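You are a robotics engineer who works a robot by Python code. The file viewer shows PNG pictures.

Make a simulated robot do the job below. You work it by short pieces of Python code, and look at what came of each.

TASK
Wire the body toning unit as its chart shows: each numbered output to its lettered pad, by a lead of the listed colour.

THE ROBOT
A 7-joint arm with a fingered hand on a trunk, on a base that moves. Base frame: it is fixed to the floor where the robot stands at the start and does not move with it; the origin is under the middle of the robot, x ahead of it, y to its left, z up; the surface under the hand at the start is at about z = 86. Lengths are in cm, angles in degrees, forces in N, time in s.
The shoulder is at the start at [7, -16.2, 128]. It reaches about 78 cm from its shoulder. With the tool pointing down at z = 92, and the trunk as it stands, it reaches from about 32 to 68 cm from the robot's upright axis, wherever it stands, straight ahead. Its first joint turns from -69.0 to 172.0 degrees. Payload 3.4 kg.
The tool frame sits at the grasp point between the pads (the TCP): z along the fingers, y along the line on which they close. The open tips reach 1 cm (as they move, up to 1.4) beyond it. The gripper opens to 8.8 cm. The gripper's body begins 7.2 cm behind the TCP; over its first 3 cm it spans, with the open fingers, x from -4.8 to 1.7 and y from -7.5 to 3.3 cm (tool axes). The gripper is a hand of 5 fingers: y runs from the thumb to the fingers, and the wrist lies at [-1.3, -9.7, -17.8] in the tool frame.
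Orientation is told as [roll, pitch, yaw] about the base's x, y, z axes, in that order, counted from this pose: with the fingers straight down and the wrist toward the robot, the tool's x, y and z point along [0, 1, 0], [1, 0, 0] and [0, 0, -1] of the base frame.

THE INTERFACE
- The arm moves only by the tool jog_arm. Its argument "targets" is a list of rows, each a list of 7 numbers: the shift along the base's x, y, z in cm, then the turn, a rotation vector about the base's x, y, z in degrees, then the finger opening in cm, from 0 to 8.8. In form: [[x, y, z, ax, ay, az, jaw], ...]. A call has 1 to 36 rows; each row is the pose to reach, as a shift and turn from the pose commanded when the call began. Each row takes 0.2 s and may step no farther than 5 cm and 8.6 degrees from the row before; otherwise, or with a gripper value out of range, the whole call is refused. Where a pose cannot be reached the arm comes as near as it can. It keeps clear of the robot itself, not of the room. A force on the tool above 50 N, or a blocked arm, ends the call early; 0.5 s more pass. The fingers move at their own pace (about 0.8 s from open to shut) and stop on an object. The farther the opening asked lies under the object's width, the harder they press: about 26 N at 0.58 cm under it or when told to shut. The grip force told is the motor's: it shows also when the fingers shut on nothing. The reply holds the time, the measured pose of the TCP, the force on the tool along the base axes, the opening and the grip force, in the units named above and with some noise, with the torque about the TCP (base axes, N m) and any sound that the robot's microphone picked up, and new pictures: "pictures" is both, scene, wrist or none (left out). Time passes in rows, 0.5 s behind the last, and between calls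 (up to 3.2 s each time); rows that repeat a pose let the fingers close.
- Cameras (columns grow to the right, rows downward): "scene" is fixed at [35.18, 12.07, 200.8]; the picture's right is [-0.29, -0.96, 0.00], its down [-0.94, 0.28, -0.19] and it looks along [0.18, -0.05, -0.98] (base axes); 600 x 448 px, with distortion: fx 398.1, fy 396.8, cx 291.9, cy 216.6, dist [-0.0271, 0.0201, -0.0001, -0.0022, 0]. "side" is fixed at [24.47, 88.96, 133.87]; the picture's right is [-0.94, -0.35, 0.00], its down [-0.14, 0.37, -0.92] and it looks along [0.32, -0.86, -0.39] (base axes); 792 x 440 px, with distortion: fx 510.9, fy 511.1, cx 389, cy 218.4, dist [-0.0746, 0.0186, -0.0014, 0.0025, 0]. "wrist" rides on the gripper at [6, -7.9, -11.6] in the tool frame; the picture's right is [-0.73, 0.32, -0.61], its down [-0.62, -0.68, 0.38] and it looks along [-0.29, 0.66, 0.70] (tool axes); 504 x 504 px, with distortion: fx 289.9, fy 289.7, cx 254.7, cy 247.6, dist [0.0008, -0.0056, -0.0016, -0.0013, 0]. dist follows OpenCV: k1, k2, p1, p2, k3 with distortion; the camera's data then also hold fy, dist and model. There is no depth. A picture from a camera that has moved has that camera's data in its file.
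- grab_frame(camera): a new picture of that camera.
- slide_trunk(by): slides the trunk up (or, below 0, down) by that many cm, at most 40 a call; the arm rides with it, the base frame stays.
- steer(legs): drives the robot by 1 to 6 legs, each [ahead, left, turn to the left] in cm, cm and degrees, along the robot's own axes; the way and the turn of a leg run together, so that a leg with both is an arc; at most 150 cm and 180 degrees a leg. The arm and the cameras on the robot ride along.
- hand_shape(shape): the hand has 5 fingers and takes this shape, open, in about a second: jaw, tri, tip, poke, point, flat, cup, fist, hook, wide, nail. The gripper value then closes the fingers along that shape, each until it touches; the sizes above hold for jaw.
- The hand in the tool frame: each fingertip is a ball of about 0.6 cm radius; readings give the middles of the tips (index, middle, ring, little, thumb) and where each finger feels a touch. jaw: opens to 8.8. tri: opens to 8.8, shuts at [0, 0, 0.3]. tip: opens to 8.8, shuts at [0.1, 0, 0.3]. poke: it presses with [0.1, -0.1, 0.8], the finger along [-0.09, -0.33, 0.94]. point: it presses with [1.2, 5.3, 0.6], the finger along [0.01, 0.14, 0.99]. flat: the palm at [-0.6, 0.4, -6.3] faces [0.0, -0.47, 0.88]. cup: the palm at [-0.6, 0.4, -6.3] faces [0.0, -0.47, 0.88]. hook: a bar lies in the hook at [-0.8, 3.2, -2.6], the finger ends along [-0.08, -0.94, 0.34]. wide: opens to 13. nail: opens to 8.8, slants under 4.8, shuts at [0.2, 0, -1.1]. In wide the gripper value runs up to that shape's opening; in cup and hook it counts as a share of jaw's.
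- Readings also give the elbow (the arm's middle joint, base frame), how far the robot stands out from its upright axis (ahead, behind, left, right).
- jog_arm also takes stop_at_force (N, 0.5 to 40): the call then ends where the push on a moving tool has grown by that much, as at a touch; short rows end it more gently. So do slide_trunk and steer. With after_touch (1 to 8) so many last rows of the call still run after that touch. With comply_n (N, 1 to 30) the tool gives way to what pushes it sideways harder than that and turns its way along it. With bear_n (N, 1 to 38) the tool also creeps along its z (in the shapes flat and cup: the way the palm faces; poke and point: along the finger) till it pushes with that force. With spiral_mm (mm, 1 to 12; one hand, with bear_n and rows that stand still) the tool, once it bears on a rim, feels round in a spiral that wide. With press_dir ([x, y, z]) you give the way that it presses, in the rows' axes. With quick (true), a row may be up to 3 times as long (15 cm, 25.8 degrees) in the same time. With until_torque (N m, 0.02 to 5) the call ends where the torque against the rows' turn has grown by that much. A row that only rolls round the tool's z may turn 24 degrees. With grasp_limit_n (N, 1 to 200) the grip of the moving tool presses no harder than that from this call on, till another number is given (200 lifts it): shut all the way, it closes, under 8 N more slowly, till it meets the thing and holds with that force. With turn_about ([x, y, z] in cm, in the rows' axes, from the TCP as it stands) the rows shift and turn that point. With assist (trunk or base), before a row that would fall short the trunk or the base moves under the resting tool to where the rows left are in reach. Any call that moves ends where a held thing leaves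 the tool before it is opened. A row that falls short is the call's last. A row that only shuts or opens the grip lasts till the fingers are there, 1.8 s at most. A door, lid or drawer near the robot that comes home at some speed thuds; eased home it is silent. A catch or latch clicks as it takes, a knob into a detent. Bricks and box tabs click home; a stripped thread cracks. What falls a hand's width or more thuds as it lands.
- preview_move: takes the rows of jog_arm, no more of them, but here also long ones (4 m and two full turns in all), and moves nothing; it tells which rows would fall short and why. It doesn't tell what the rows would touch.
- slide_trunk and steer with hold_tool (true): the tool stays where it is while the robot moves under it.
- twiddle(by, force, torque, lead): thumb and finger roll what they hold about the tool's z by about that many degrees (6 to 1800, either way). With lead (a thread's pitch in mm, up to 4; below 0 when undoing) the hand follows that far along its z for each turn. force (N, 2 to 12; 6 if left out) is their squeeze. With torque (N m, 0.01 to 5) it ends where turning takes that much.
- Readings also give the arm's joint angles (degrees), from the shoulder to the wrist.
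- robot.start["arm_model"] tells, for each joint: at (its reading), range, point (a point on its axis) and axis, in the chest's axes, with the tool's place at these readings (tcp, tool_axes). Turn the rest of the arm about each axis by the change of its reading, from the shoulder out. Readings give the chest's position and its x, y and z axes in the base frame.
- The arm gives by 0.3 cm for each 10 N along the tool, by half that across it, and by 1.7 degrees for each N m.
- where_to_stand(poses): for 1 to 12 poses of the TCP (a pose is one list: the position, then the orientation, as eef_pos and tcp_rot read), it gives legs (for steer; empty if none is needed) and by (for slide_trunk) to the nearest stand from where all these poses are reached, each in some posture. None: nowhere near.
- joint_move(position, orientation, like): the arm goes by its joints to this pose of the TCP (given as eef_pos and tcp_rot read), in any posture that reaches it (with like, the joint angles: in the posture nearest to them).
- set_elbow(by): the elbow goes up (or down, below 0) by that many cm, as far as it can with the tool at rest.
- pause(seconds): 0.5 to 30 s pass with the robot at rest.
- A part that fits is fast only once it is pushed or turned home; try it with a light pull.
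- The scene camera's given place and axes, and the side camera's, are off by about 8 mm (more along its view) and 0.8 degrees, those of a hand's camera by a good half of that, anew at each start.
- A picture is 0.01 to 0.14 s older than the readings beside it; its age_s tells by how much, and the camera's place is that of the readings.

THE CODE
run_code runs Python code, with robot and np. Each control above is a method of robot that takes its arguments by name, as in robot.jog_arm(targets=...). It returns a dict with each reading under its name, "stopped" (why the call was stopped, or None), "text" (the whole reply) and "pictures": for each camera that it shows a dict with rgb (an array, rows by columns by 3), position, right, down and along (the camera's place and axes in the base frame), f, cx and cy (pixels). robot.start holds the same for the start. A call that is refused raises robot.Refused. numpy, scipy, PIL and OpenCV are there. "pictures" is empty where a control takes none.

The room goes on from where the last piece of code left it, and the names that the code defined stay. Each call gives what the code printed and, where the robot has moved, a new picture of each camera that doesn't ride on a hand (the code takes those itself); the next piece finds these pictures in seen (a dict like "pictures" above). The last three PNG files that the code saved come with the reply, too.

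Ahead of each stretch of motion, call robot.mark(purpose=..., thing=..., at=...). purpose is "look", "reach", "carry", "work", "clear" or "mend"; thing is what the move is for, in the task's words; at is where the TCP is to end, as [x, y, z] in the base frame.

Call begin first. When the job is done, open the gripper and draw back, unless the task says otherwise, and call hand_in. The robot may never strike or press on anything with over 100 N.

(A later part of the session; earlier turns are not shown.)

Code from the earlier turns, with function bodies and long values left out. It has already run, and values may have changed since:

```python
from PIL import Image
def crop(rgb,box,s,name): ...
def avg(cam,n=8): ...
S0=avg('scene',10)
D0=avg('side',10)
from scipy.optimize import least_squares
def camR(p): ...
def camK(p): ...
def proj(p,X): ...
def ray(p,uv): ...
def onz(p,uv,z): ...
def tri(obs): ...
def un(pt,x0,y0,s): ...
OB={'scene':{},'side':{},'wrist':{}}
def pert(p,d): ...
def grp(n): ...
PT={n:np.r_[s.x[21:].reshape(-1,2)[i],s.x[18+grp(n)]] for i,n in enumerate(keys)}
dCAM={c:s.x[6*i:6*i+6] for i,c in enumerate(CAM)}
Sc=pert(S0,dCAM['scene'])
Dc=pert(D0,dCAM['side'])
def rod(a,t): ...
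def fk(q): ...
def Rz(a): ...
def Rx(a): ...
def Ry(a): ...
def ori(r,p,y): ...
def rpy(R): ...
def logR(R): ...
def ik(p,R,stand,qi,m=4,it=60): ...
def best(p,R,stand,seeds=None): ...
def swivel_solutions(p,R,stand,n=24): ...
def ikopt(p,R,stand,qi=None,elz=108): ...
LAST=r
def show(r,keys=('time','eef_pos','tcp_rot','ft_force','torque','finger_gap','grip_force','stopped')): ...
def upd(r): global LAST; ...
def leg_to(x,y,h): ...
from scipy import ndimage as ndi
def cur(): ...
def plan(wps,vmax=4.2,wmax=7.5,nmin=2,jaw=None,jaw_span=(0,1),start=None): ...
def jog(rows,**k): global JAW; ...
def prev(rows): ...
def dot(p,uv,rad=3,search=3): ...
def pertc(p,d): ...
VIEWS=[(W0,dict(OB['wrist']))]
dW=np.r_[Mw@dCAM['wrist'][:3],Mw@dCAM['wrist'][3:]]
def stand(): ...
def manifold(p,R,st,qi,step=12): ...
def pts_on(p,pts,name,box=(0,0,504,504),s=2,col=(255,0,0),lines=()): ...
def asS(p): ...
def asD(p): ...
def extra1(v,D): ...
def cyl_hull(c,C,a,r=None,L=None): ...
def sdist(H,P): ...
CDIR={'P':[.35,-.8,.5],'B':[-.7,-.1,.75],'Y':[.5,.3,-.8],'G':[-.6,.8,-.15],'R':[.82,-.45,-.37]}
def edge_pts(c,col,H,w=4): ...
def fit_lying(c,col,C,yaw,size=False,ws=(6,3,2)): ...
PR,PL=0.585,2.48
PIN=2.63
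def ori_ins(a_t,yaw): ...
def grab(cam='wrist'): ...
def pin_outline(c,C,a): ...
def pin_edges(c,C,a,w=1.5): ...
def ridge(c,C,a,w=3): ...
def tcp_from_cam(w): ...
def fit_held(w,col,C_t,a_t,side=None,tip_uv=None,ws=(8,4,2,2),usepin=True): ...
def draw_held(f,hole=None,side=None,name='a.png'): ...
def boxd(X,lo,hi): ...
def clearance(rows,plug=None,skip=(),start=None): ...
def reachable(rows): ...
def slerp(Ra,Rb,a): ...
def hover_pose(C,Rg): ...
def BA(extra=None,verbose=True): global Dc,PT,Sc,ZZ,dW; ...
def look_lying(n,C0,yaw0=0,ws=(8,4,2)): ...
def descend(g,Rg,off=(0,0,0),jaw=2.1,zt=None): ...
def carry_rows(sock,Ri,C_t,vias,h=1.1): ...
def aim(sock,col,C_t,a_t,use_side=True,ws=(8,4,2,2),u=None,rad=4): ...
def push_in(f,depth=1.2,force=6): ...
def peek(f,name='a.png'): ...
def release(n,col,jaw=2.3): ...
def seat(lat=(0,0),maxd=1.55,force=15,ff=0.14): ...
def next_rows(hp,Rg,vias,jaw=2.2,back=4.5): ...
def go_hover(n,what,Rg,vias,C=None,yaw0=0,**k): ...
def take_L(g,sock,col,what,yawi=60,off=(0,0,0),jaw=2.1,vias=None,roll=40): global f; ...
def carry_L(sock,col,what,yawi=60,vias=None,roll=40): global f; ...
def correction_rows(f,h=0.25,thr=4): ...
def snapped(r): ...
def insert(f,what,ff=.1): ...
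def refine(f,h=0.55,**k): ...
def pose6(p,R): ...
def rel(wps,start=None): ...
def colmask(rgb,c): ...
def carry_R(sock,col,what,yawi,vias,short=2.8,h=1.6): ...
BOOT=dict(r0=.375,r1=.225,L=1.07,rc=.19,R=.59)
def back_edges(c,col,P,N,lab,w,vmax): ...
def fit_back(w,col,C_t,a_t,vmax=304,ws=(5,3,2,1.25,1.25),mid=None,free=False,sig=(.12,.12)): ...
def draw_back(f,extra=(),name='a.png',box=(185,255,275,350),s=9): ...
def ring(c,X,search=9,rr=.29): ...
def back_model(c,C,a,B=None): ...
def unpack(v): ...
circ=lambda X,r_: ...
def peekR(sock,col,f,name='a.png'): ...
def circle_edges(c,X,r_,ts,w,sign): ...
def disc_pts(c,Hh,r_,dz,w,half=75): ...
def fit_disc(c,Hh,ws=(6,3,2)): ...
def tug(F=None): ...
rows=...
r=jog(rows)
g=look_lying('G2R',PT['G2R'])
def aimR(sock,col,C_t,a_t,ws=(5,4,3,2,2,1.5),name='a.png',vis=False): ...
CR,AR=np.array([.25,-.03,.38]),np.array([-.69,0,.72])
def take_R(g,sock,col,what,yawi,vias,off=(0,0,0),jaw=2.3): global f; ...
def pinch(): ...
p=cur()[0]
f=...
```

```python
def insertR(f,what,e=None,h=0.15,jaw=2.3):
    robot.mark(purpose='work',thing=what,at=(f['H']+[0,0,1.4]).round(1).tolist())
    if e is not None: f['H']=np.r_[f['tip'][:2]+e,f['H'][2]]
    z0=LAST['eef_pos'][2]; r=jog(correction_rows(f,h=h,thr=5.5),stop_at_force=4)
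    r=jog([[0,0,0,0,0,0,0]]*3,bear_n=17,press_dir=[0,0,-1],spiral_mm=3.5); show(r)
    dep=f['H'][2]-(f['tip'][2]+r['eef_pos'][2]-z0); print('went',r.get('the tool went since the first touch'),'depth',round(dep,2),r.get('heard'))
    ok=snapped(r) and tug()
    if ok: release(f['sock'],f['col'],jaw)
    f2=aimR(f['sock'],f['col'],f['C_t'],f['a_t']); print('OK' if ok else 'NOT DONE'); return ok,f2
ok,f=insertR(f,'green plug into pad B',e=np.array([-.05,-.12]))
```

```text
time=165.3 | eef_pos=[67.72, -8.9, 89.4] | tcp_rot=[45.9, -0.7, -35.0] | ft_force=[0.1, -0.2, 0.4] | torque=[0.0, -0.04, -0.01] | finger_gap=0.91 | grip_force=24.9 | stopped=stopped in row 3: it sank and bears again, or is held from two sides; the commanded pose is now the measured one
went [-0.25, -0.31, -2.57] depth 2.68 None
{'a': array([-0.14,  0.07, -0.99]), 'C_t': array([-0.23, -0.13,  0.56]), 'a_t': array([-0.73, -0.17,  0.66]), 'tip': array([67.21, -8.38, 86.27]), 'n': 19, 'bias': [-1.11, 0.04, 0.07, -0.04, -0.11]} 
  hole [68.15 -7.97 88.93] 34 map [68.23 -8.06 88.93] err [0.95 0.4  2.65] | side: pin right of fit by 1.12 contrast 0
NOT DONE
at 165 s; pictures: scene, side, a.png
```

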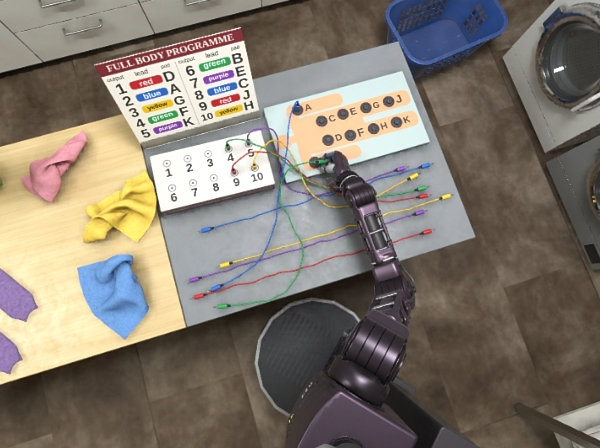

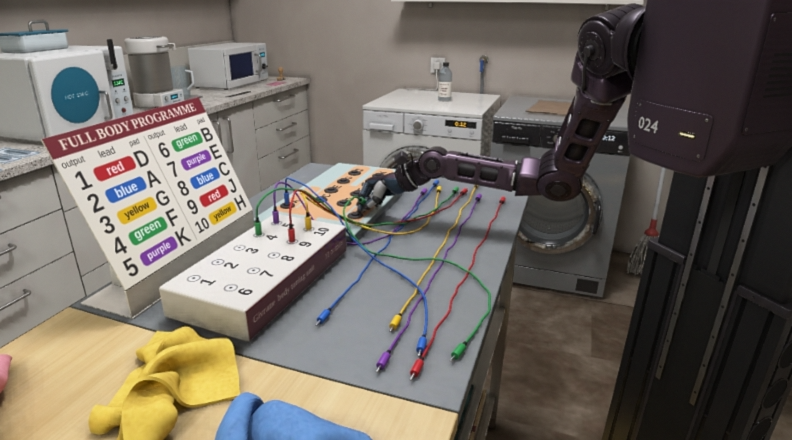

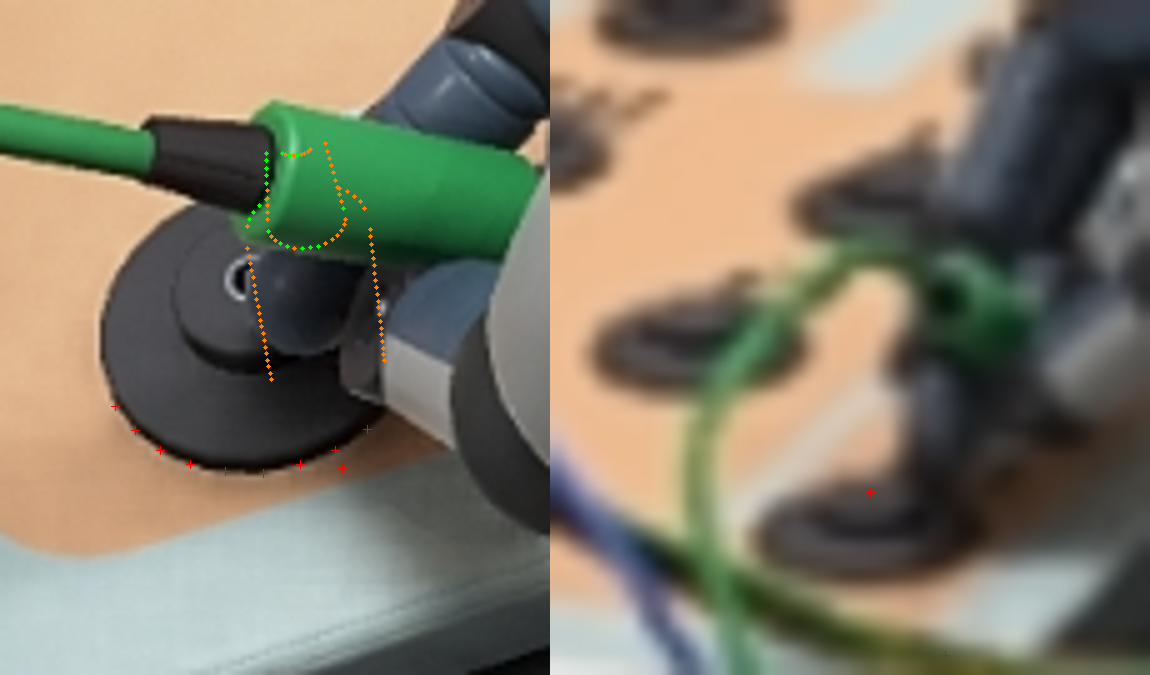

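```python
print(LAST['text'])
w=grab(); pts_on(w,[],'a.png',(100,170,400,420),4)
d=asD(avg('side',8)); pts_on(d,[],'b.png',(325,165,415,235),12)
S=asS(avg('scene',8)); pts_on(S,[],'c.png',(280,125,360,205),12)
```

```text
time: 165.3
eef_pos: [67.72, -8.9, 89.4]
tcp_rot: [45.9, -0.7, -35.0]
ft_force: [0.1, -0.2, 0.4]
mean force: [0.48, -0.19, 5.31]
torque: [0.0, -0.04, -0.01]
finger_gap: 0.91
grip_force: 24.9
shape: tip
fingertips: [[0.38, -0.65, -0.38], [-0.68, -0.09, -4.96], [-2.02, -0.43, -5.45], [-3.15, -0.47, -5.9], [-0.47, 0.33, -0.43]]
touch: [[0.26, 0.54, -1.78], [-0.62, 0.36, -2.74], -, -, [-0.26, -0.41, -1.89]]
joint angles: [-15.0, 24.0, 44.0, 90.1, 34.6, -38.5, 50.8]
elbow: [25.54, -14.28, 101.45]
joints allow a turn about the tool's z of: [50.0, -20.0]
the tool went since the first touch: [-0.25, -0.31, -2.57]
trunk travel left (down, up): [-76.8, 17.2]
robot x, y, heading: [3.38, 6.75, 42.5]
stands out: [37.5, 26.1, 26.1, 60.0]
chest position: [3.57, 6.63, 128.09]
chest axes: [[0.7367, 0.6762, 0.0004], [-0.6762, 0.7367, 0.0028], [0.0016, -0.0023, 1.0]]
stopped in row 3: it sank and bears again, or is held from two sides; the commanded pose is now the measured one
at 165 s; pictures: a.png, b.png, c.png
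```

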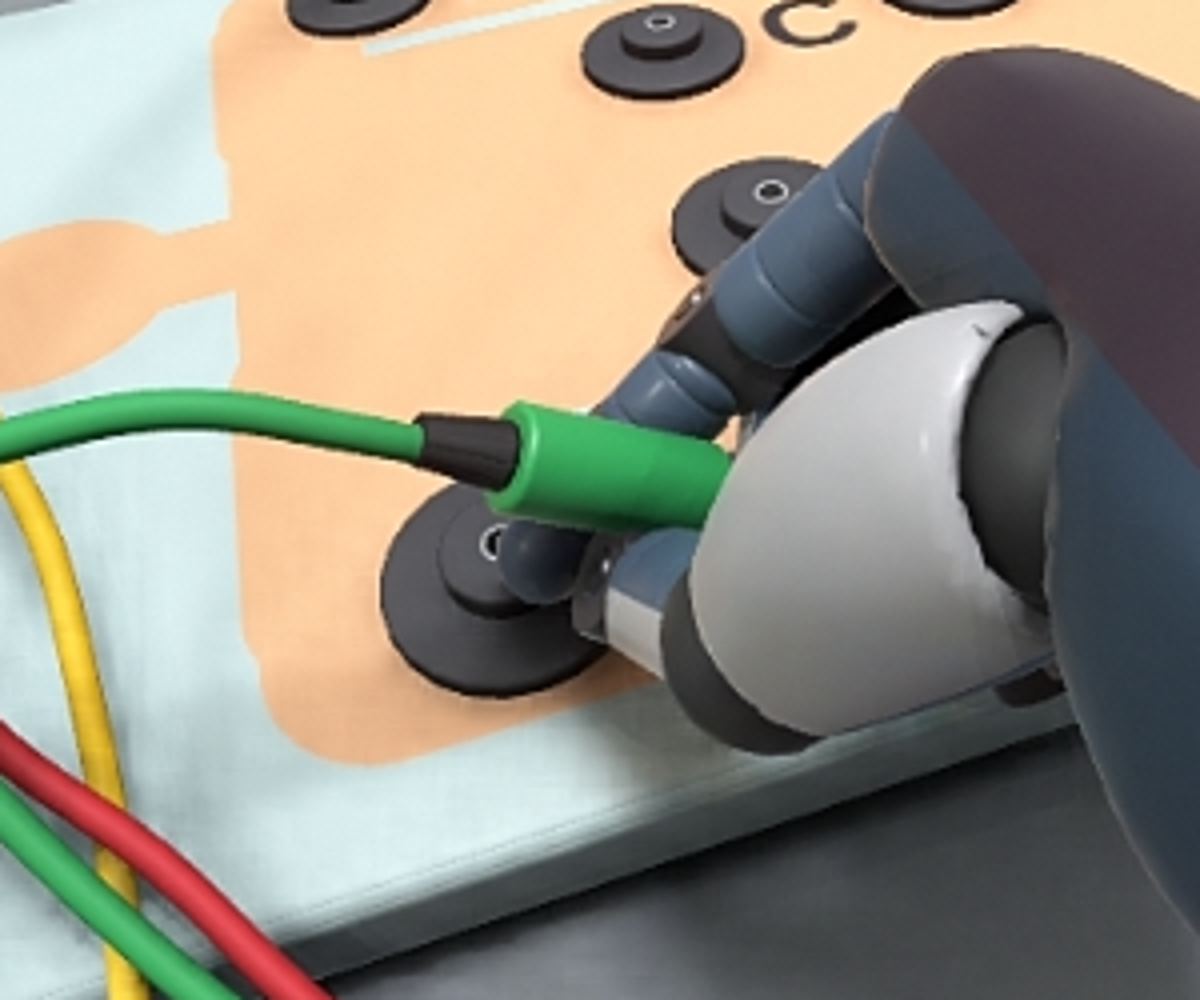

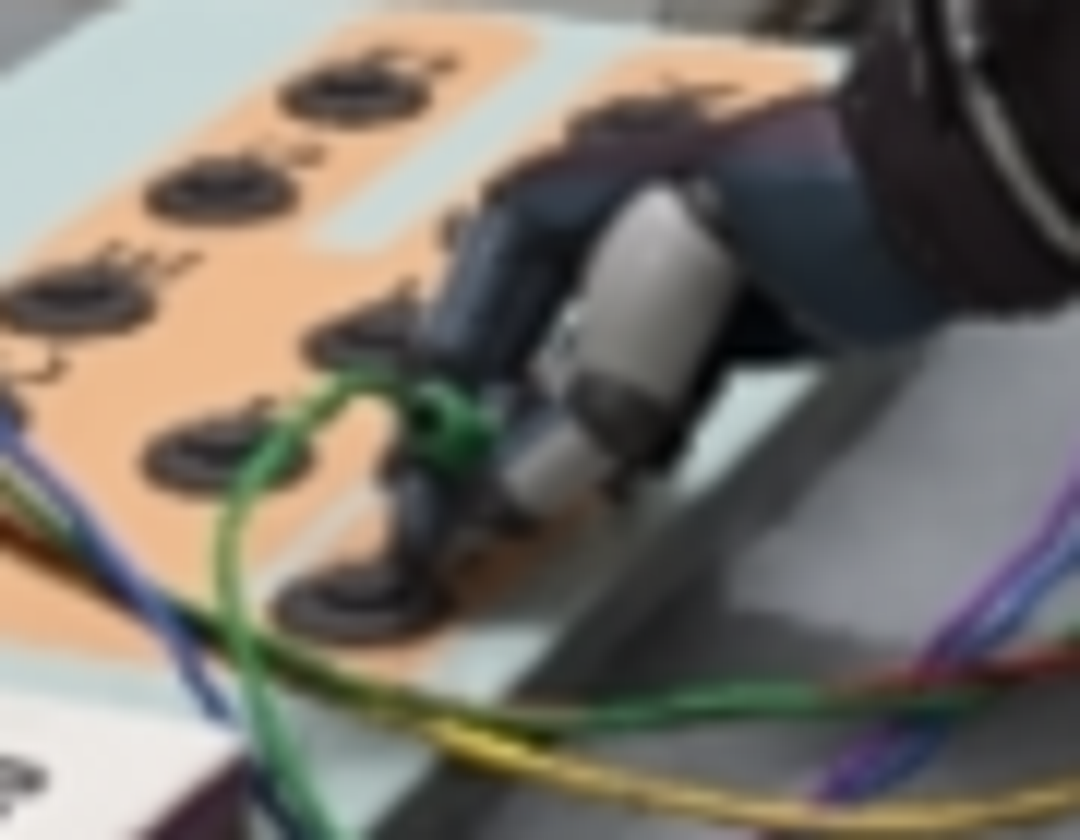

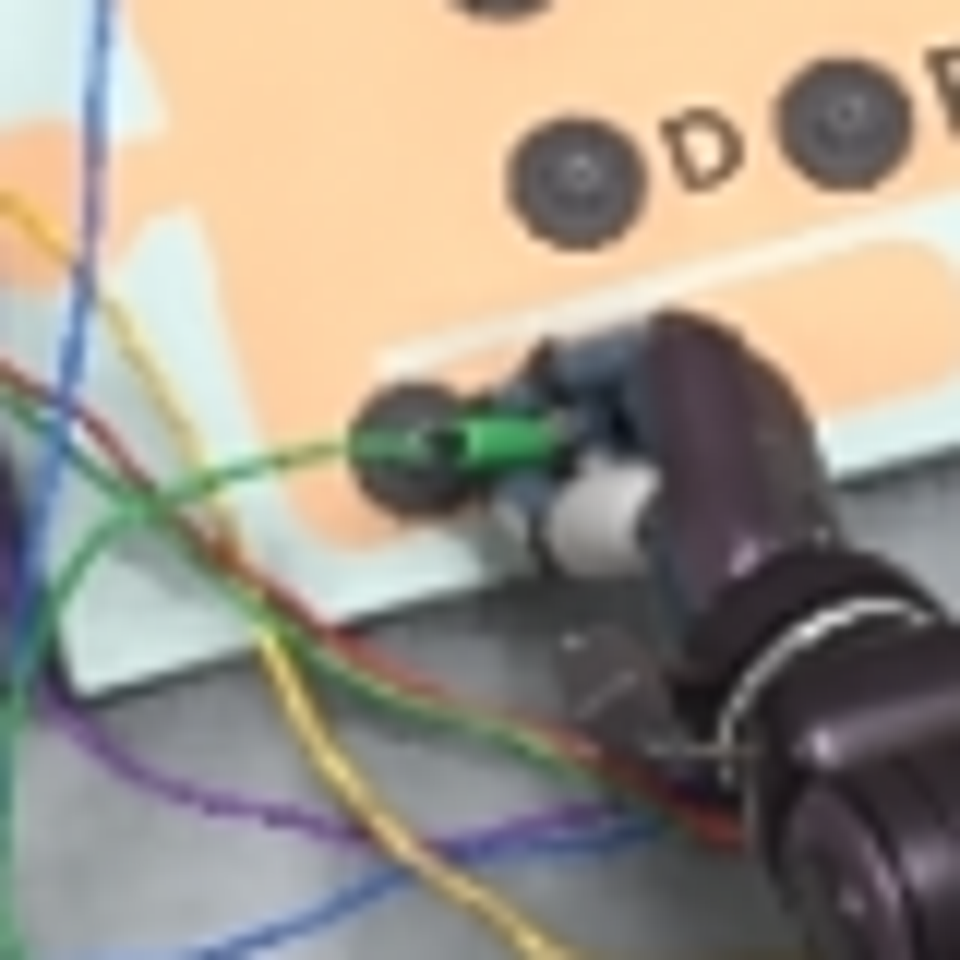

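```python
robot.mark(purpose='mend',thing='green lead, lay the toppled plug down',at=[67.3,-23.5,89.2])
p,R=cur(); Rn=ori(33,0,-22)
rows=plan([(p+[0,-1,2],R),([67.3,-17,92],slerp(R,Rn,.6)),([67.3,-23,90.5],Rn),([67.3,-23.5,89.2],Rn)],vmax=2.2,wmax=4)
print(len(rows),clearance(rows))
if reachable(rows):
    r=jog(rows,stop_at_force=4); show(r); print(r.get('touch'))
    pts_on(grab(),[],'a.png',(100,170,400,420),4)
```

```text
10 {'table': (2.3, 9, 1), 'board': (0.3, 9, 1)}
time=172.8 | eef_pos=[67.37, -23.35, 89.18] | tcp_rot=[33.1, -0.2, -22.4] | ft_force=[0.0, 0.9, -0.5] | torque=[-0.02, 0.01, -0.04] | finger_gap=0.75 | grip_force=18.1 | stopped=None
[[0.35, 0.36, -1.66], [-0.59, 0.3, -2.75], None, None, [-0.17, -0.48, -1.86]]
at 173 s; pictures: scene, side, a.png
```

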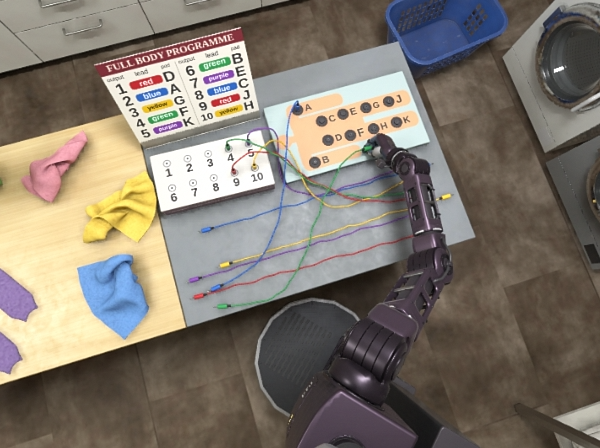

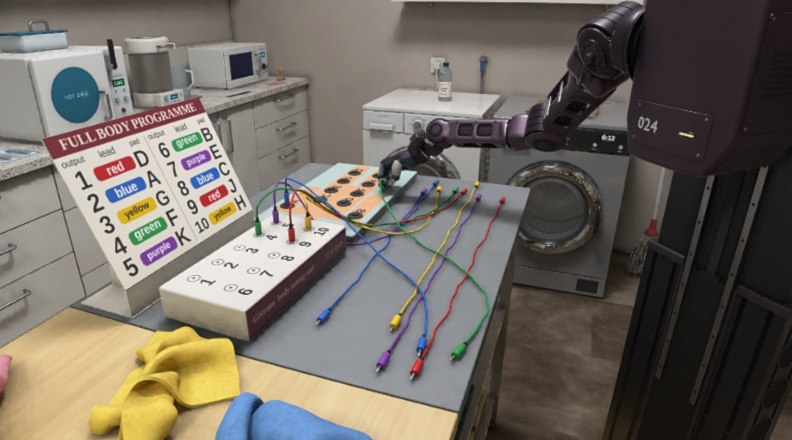

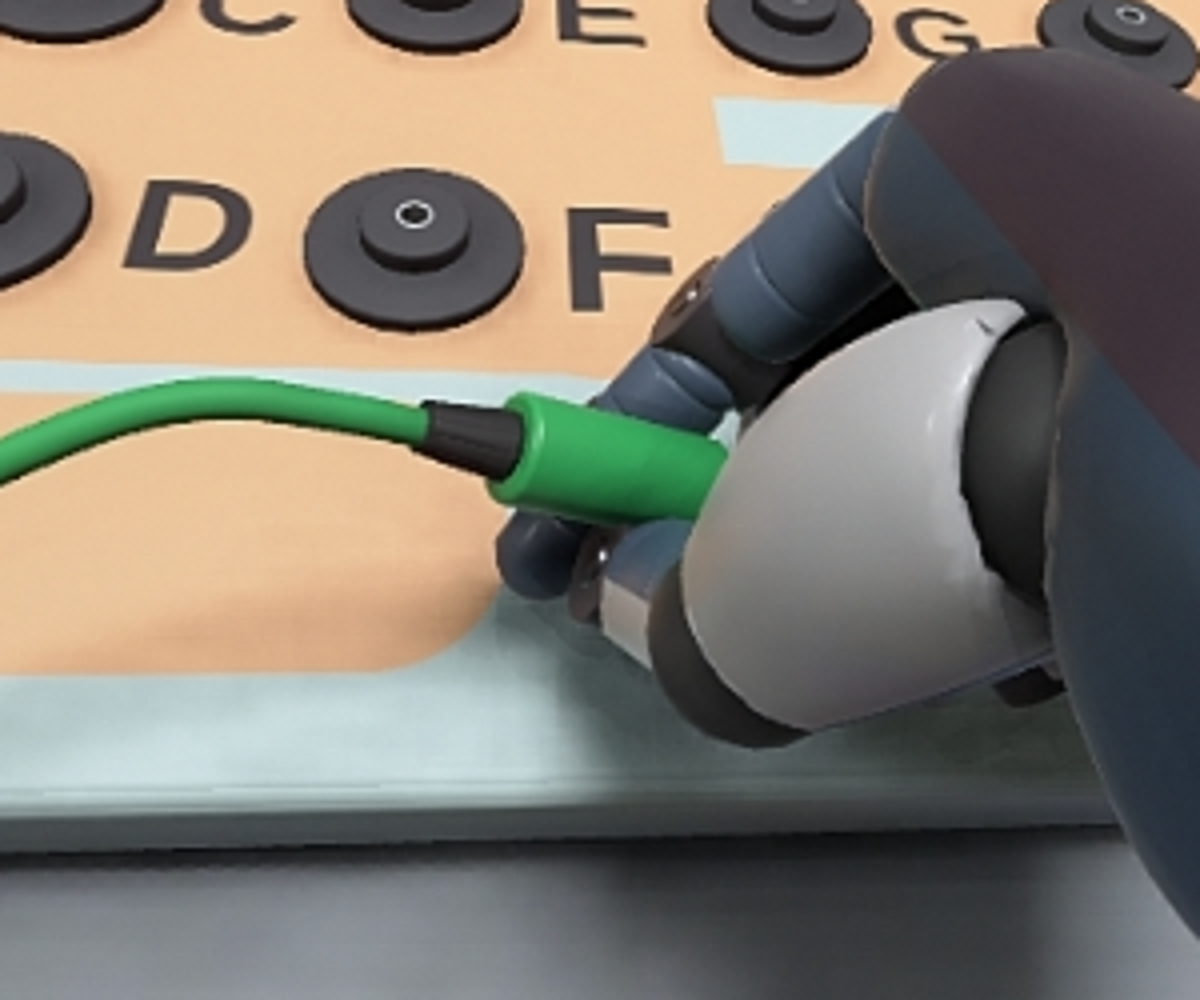

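```python
r=jog([[0,0,0,0,0,0,j] for j in (.7,1.0,1.3,1.6,1.9,2.2,2.4,2.4,2.4)]); show(r); print(r.get('touch'),r.get('heard'),r['fingertips'])
w=grab(); pts_on(w,[],'a.png',(60,170,360,420),4)
```

```text
time=175.9 | eef_pos=[67.38, -23.44, 89.23] | tcp_rot=[33.2, -0.2, -21.9] | ft_force=[0.3, 0.8, 1.6] | torque=[0.0, 0.03, 0.0] | finger_gap=2.39 | grip_force=0.0 | stopped=None
[None, None, None, None, [-0.45, -1.99, 1.06]] None [[-0.02, 1.8, 0.27], [-0.64, -0.26, -3.98], [-2.16, -0.63, -4.65], [-3.06, -0.64, -5.31], [0.1, -1.82, 0.3]]
at 176 s; pictures: scene, side, a.png
```

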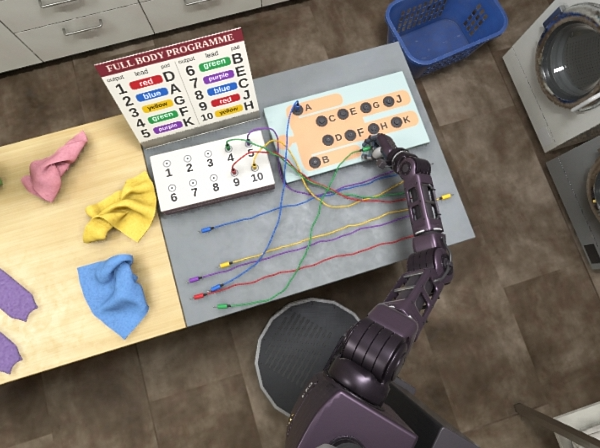

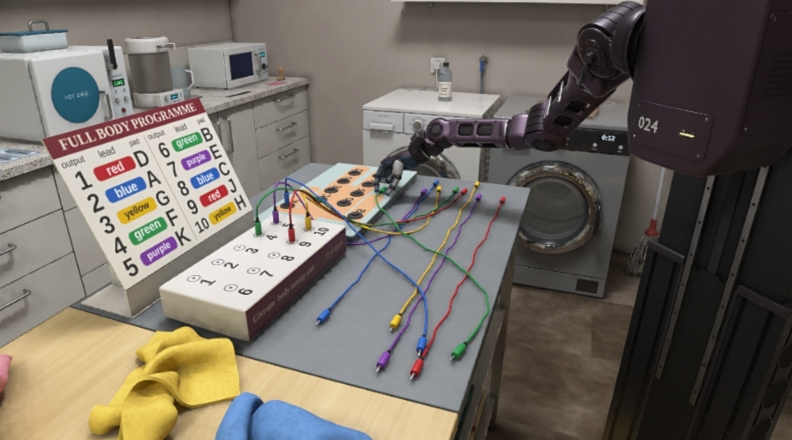

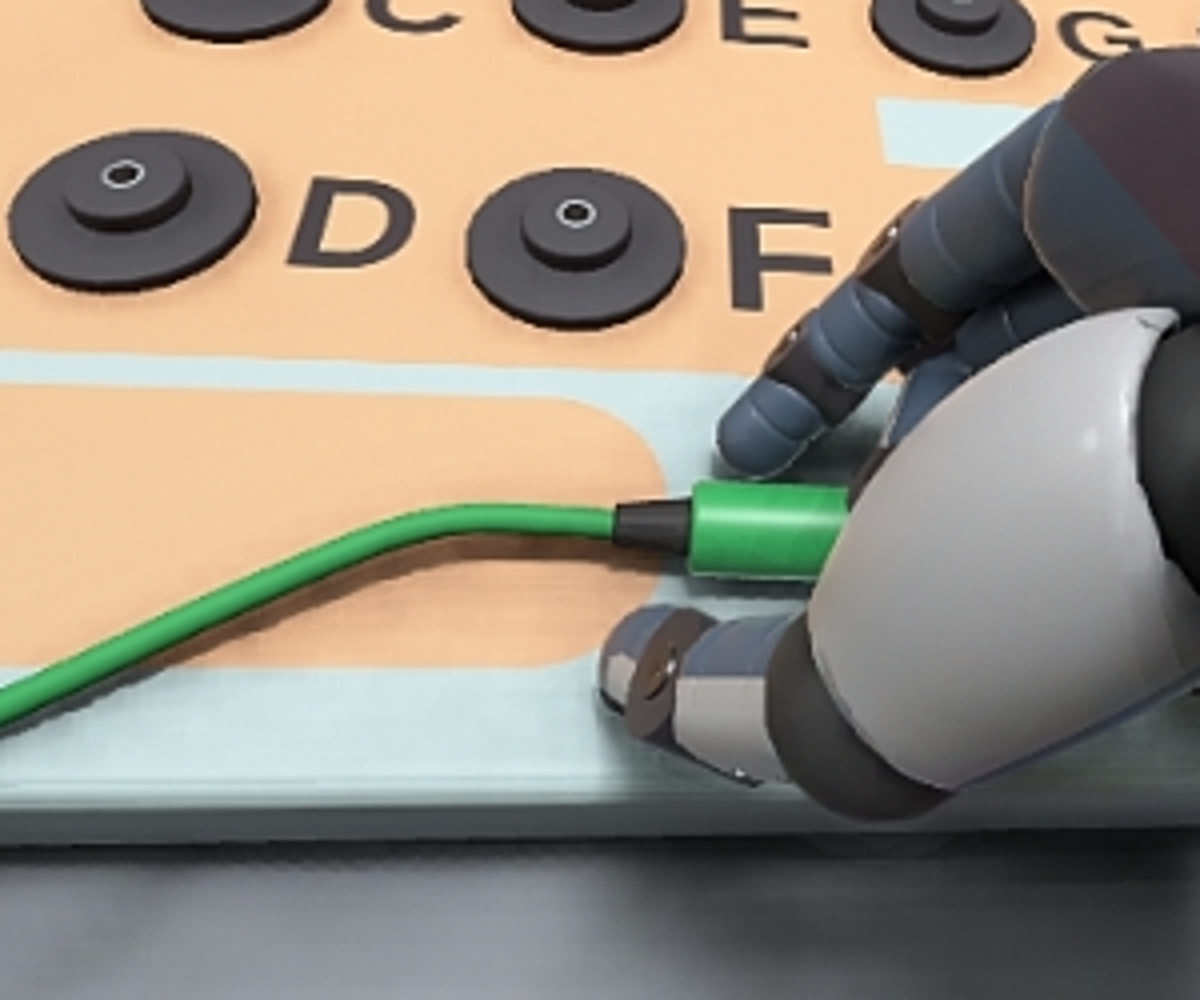

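```python
W11=w; c=pertc(w,dW); o={}
for n in 'DF': o[n],sc=ring(c,PT[n]); print(n,onz(c,o[n],ZZ[2])[0],PT[n],sc)
VIEWS.append((W11,o))
gray=D0['rgb'][...,0]
for n in 'ABCDEFGHJK':
    X=PT[n]-[0,0,.68]; u=proj(Dc,X)[0]; us=[]
    for dv in (-.5,0,.5,1,1.5):
        xs=np.arange(-10.5,10.51,.1)+u[0]; I=ndi.map_coordinates(gray,[xs*0+u[1]+dv,xs],order=3); G=ndi.gaussian_filter1d(I,4,order=1)
        l=G[:70].argmin(); r_=140+G[140:].argmax(); us.append((xs[l]+xs[r_])/2)
    du=np.median(us)-u[0]; h=proj(Dc,PT[n])[0]; print(n,np.round(np.array(us)-u[0],2),'old obs-proj',np.round(OB['side'][n][0]-h[0],2))
    OB['side'][n]=(h[0]+du,OB['side'][n][1])
import inspect
def BA(verbose=True):
    global dW,PT,Sc,Dc,ZZ
    keys=[k for k in PT.keys()]; X0=np.array([PT[n] for n in keys]); nk=len(keys); nv=len(VIEWS)
    def res(v,det=False):
        z=v[18:21]; X=np.c_[v[21:21+2*nk].reshape(-1,2),[z[grp(n)] for n in keys]]; D=dict(zip(keys,X)); out=[]; ds=[]; pv=v[21+2*nk:].reshape(-1,6)
        for c,p,d in (('scene',S0,v[0:6]),('side',D0,v[6:12])):
            ns=list(OB[c]); e=proj(pert(p,d),[D[n] for n in ns])-np.array([OB[c][n] for n in ns])
            e=e*np.array([([.15,.15] if c=='scene' else [2,.3]) if grp(n)==2 else [1,1] for n in ns]); out+=list(e.ravel()/0.3); ds.append(e)
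        for (p,o),d in zip(VIEWS,pv):
            ns=list(o); e=proj(pertc(p,v[12:18]+d),[D[n] for n in ns])-np.array([o[n] for n in ns]); out+=list(e.ravel()/0.3); ds.append(e)
            out+=list(d[:3]/.07)+list(d[3:]/.1)
        if det: return ds
        out+=list(v[0:3]/.8)+list(v[3:6]/.7)+list(v[6:9]/.8)+list(v[9:12]/.7)+list(v[12:15]/.4)+list(v[15:18]/.5)+[(v[18]-86.6)/.05,(v[20]-88.92)/.04]
        return np.array(out)
    s=least_squares(res,np.r_[dCAM['scene'],dCAM['side'],dW,ZZ,X0[:,:2].ravel(),np.zeros(6*nv)],max_nfev=6)
    v=s.x; dW=v[12:18]; ZZ=v[18:21]; dCAM['scene']=v[:6]; dCAM['side']=v[6:12]; Sc=pert(S0,v[:6]); Dc=pert(D0,v[6:12])
    PT={n:np.r_[v[21:21+2*nk].reshape(-1,2)[i],v[18+grp(n)]] for i,n in enumerate(keys)}
    if verbose: print('cost',s.cost,'\n',v[:18].reshape(3,6),ZZ); print([round(float(np.sqrt((e**2).mean())),2) for e in res(v,True)])
BA()
for n in 'ABCDEFGHJK': print(n,PT[n],np.round(OB['side'][n][0]-proj(Dc,PT[n])[0][0],2),end='; ')
c=pertc(W11,dW); fl=fit_lying(c,'G',np.array([67.5,-23.7,88.7]),-5,ws=(10,6,3,2)); print('\n',fl[:2],fl[5])
pts_on(W11,fl[4],'a.png',(190,250,310,350),8,lines=[fl[3]])
```

```text
D [ 73.84 -14.02  88.93] [ 73.74 -14.01  88.93] 90.28744965908393
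F [ 73.45 -21.03  88.93] [ 73.35 -20.96  88.93] 99.2526725685889
A [-0.5  -0.55 -0.6  -0.75 -0.85] old obs-proj -0.23
B [-0.15 -0.3  -0.3  -0.2  -0.15] old obs-proj 0.25
C [-0.15 -0.15 -0.25 -0.4  -0.6 ] old obs-proj -0.06
D [-0.2  -0.25 -0.35 -0.45 -0.6 ] old obs-proj -0.06
E [-0.15 -0.1  -0.05  0.05 -0.4 ] old obs-proj 0.03
F [-0.25 -0.25 -0.25 -0.25 -0.35] old obs-proj 0.21
G [-0.   -0.1  -0.05 -0.1  -0.2 ] old obs-proj 0.2
H [-0.   -0.   -0.05 -0.1  -0.5 ] old obs-proj 0.35
J [ 0.1   0.1   0.05 -0.05 -0.  ] old obs-proj 0.45
K [0.15 0.15 0.15 0.15 0.45] old obs-proj 0.29
cost 49.009356747446446 
 [[-1.07 -0.45  0.49 -1.06  0.19 -0.08]
 [ 0.15  0.32 -0.38  0.2   0.1  -0.7 ]
 [ 0.45  0.04  0.31  0.09  0.03 -0.04]] [86.63 92.18 88.92]
[0.11, 0.15, 0.17, 0.18, 0.09, 0.02, 0.08, 0.02, 0.09, 0.2, 0.05, 0.04]
A [85.79 -8.04 88.92] -0.14; B [68.25 -8.07 88.92] 0.0; C [ 80.21 -14.03  88.92] -0.01; D [ 73.79 -14.01  88.92] -0.03; E [ 80.58 -20.92  88.92] 0.01; F [ 73.39 -21.    88.92] -0.01; G [ 80.58 -28.44  88.92] -0.0; H [ 73.37 -28.43  88.92] 0.01; J [ 80.58 -35.88  88.92] 0.04; K [ 73.38 -35.93  88.92] 0.08; 
 (array([ 67.78, -23.46,  88.7 ]), np.float64(-2.0618728749728956)) 63
at 176 s; pictures: a.png
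```

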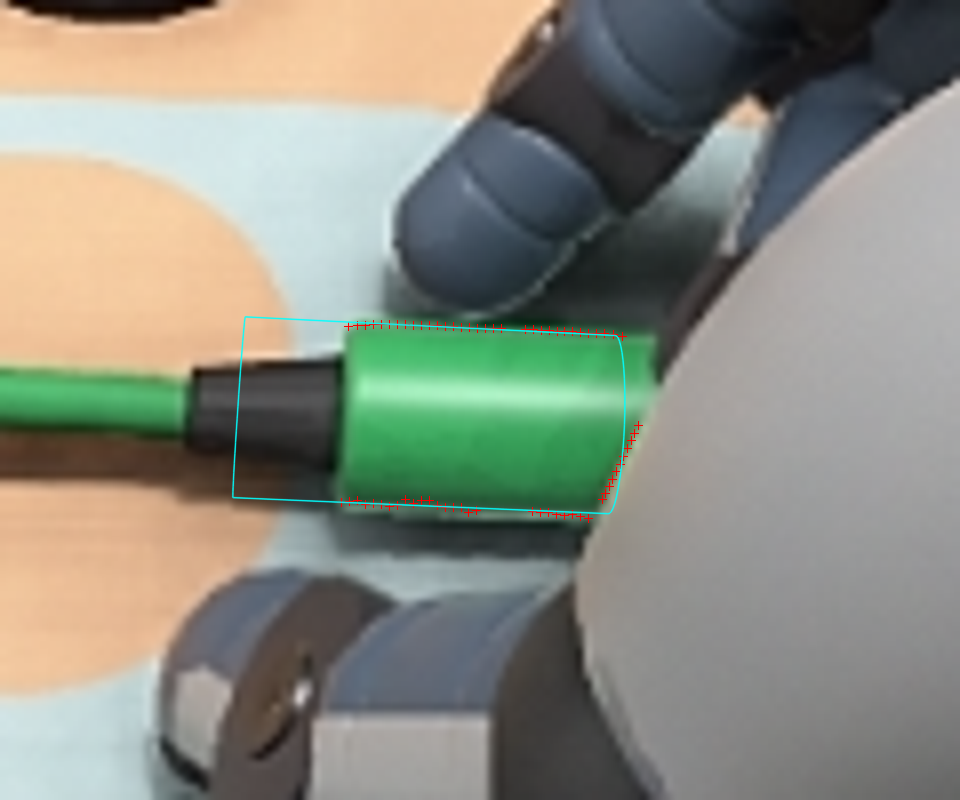

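```python
robot.mark(purpose='mend',thing='green lead, grip the plug anew',at=[67.8,-24.1,89.1])
C=np.array([67.77,-24.13,88.7]); Rg=ori(-45,0,-2); hp=hover_pose(C,Rg)+[0,0,2.1]; p,R=cur()
rows=plan([(p+[0,0,2.2],R),([67.5,-23.5,93],slerp(R,Rg,.5)),(hp,Rg)],jaw=2.4)
print(len(rows),clearance(rows[1:]))
def look_lying(n,C0,yaw0=0,ws=(8,4,2),z=None):
    z=ZZ[0] if z is None else z
    w=grab(); c=pertc(w,dW); f=fit_lying(c,n[0],np.r_[C0[:2],z],yaw0,ws=ws)
    u=proj(c,np.r_[C0[:2],z])[0]; x0,y0=int(u[0])-100,int(u[1])-80
    pts_on(w,[] if f is None else f[4][::3],'a.png',(x0,y0,x0+200,y0+160),4,lines=[] if f is None else [f[3]])
    if f is None: print('no fit'); return None
    print(n,'at',f[0],'yaw',round(f[1],1),'inliers',f[5],'expected',C0); return dict(C=f[0],yaw=f[1],n=f[5],w=w)
if reachable(rows):
    r=jog(rows); show(r); print(r['joint angles'],r['elbow']); g=look_lying('G2R',C,-2,z=88.72)
```

```text
13 {}
time=179.2 | eef_pos=[67.13, -22.43, 91.73] | tcp_rot=[-45.4, -0.2, -1.9] | ft_force=[0.5, 0.2, -0.1] | torque=[0.0, 0.0, -0.04] | finger_gap=2.4 | grip_force=0.1 | stopped=None
[-22.4, 64.2, 5.6, 86.5, 6.9, -73.1, 42.4] [36.73, -22.53, 114.9]
G2R at [ 68.01 -24.58  88.72] yaw -2.4 inliers 77 expected [ 67.77 -24.13  88.7 ]
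at 179 s; pictures: scene, side, a.png
```

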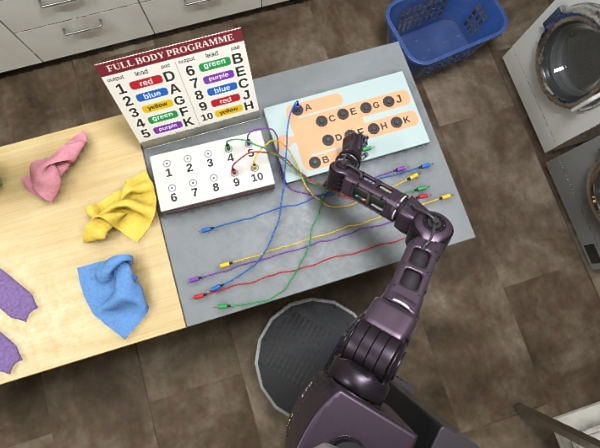

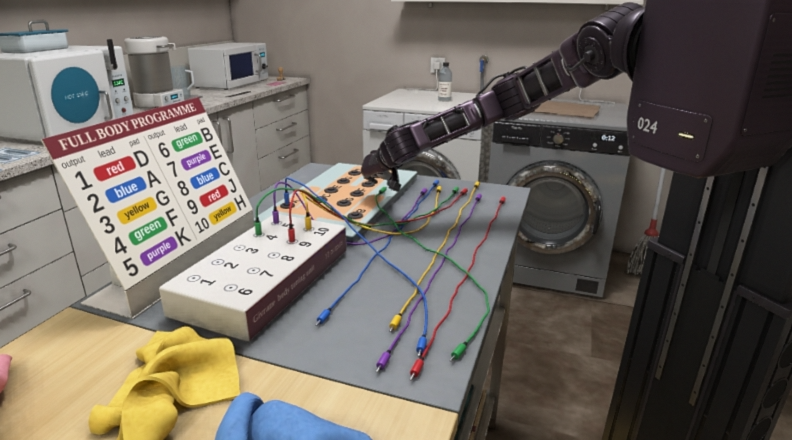

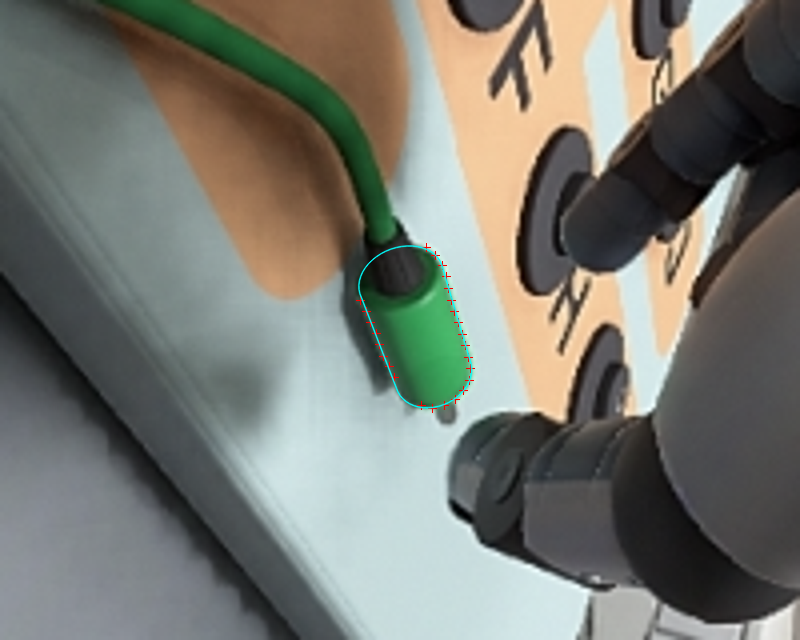

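```python
def side_edges(d,col,C,a):
    """left outline of the plug body in the side camera"""
    dd=np.array(CDIR[col]); dd=dd-dd.mean(); dd/=np.linalg.norm(dd); F=np.asarray(d['rgb'],float)@dd
    return F
def fit_back(w,col,C_t,a_t,vmax=304,ws=(5,4,3,2,2,1.5),mid=None,side=None,pin_u=None):
    c=pertc(w,dW); p,R=tcp_from_cam(w)
    if mid is None:
        T=LAST.get('touch'); mid=np.array([.15,-.05,.28])
        if T and T[0] and T[4]: mid=.5*mid+.5*((np.array(T[0])+T[4])/2+[.03,.03,0])
    a0=a_t/np.linalg.norm(a_t); e1=np.array([0,1.,0]); e1=e1-a0*(a0@e1); e1/=np.linalg.norm(e1); e2=np.cross(a0,e1)
    def pose(v):
        a=a0+v[3]*e1+v[4]*e2; a/=np.linalg.norm(a); return p+R@v[:3],R@a,a
    def Bs(v): return {k:(x*(1+v[5]) if k in('R','r0','r1') else x) for k,x in BOOT.items()}
    v=np.r_[C_t,0,0,0]; rd=None
    for it,wd in enumerate(ws):
        C,a,_=pose(v); P,N,lab=back_model(c,C,a,Bs(v)); E,ok=back_edges(c,col,P,N,lab,wd,vmax)
        if side is not None:
            rd=ridge(side,C,a,2)
            if pin_u is not None: rd=(np.array(pin_u,float),rd[1],99)
        def res(v):
            C,a,at=pose(v); P,N,_=back_model(c,C,a,Bs(v)); e=((E-P)*N).sum(1)[ok]; s_=max(.5,wd/3)
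            e=np.sign(e)*s_*np.sqrt(np.log1p((e/s_)**2))*.5
            d=v[:3]-mid; n2=np.cross(at,[0,1,0]); ex=[]
            if rd is not None and rd[2]>20: ex=[(proj(side,[C+a*(PL/2+.45),C+a*(PIN-.25)]).mean(0)-rd[0])@rd[1]/.15]
            return np.r_[e,.3*np.r_[d@n2/.1,d[1]/.1,at[1]/.15,v[4]/.25,(d@at)/.5,v[5]/.025,ex]]
        v=least_squares(res,v,jac='3-point').x
    C,a,at=pose(v); P,N,lab=back_model(c,C,a,Bs(v)); e=((E-P)*N).sum(1); inl=ok&(np.abs(e)<.6)
    return dict(C=C,a=a,C_t=v[:3].copy(),a_t=at,tip=C+a*PIN,p=p,R=R,c=c,P=P,E=E,inl=inl,n=int(inl.sum()),lab=lab,rd=rd,sc=round(float(v[5]),3),bias=[round(float(np.median(e[ok&(lab==l)])),2) if (ok&(lab==l)).any() else None for l in range(5)])
def aimR(sock,col,C_t,a_t,name='a.png',use_side=True,pin_u=None,reuse=None):
    if reuse is None: d=asD(avg('side',8)); w=grab()
    else: d,w=reuse['d'],reuse['w0']
    w0=w; c=pertc(w,dW); Hh,E=fit_disc(c,PT[sock]); t=np.zeros(3)
    if Hh is not None:
        rr=(Hh-c['position'])/np.linalg.norm(Hh-c['position']); v=PT[sock]-c['position']; t=v-rr*(v@rr); w=dict(w); w['position']=np.array(w['position'])+t
    f=None
    for dC,da in [((0,0,0),(0,0,0)),((.12,0,-.12),(0,0,0)),((-.12,0,.12),(0,0,0)),((0,0,0),(0,.12,0)),((0,0,0),(0,-.12,0)),((.25,0,-.25),(0,0,0))]:
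        f1=fit_back(w,col,C_t+dC,a_t+da)
        if f is None or f1['n']>f['n']: f=f1
        if f['n']>=68 and max(abs(b or 0) for b in f['bias'][:4])<.35: break
    e0=PT[sock]-f['tip']
    if use_side: f=fit_back(w,col,f['C_t'],f['a_t'],ws=(2,2,1.5),side=d,pin_u=pin_u)
    f.update(H=PT[sock].copy(),sock=sock,col=col,w=w,w0=w0,d=d,nE=len(E))
    print({k:f[k] for k in ('a','C_t','a_t','n','sc','bias')},'\n  disc pts',len(E),'camshift',t,'err wrist-only',e0,'ERR',f['H']-f['tip'],'ridge',None if f['rd'] is None else round(f['rd'][2]))
    im=draw_back(f,list(proj(f['c'],[f['H'],f['tip']]))+list(E[::4]),None,(175,250,285,385),5); u=proj(d,PT[sock])[0]; x0,y0=int(u[0])-20,int(u[1])-32
    im2=pts_on(d,proj(d,[f['tip'],f['C']-f['a']*2.3,PT[sock]]),None,(x0,y0,x0+40,y0+45),15)
    Image.fromarray(np.hstack([im,im2])).save(name); return f
r=descend(g,ori(-45,0,g['yaw']),off=(-.08,0,0),jaw=2.4,zt=89.1)
if abs(r['eef_pos'][2]-89.07)<.22 and pinch():
    p=cur()[0]; CR=np.array([.3,-.05,.15])
    if carry_R('B','G','green lead, plug to pad B',-35,[(p+[0,.4,2.2],0),(p+[0,4,6],.25),([67,-14,96.5],.7)],short=.1,h=1.0): f=aimR('B','G',CR,AR)
```

```text
time=182.2 | eef_pos=[67.82, -24.55, 89.09] | tcp_rot=[-44.6, -0.3, -2.6] | ft_force=[-0.6, 0.1, -0.3] | torque=[-0.03, 0.02, -0.01] | finger_gap=2.3 | grip_force=0.1 | stopped=stopped in row 9: the force on the tool changed by as much as was asked; the commanded pose now lies on the row's line, as far along as the tool got
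touch [None, None, None, None, [0.26, -2.26, 0.98]] None
time=183.3 | eef_pos=[67.87, -24.55, 89.14] | tcp_rot=[-44.7, -0.4, -2.6] | ft_force=[0.6, 0.2, 2.7] | torque=[-0.03, -0.02, -0.02] | finger_gap=0.55 | grip_force=12.5 | stopped=None
touch [[0.1, 0.63, 0.39], None, None, None, [-0.05, -0.68, 0.34]] [0.09, 0.79, 0.45] [0.02, -1.15, 0.23]
17 {'board': (1.9, 13, 21)}
time=187.2 | eef_pos=[68.16, -8.31, 92.79] | tcp_rot=[44.7, 0.1, -34.8] | ft_force=[-0.5, -0.1, -1.1] | torque=[0.01, 0.01, 0.02] | finger_gap=0.83 | grip_force=11.4 | stopped=None
[-18.3, 29.7, 41.5, 95.8, 31.9, -43.9, 61.9] [26.64, -16.87, 103.21] None
{'a': array([ 0.04,  0.04, -1.  ]), 'C_t': array([ 0.64, -0.08, -0.11]), 'a_t': array([-0.66,  0.01,  0.75]), 'n': 76, 'sc': -0.018, 'bias': [0.09, -0.14, -0.26, -0.09, 0.9]} 
  disc pts 39 camshift [0.   0.06 0.  ] err wrist-only [-0.27 -0.11 -1.81] ERR [-0.11 -0.12 -1.85] ridge 53
at 188 s; pictures: scene, side, a.png
```

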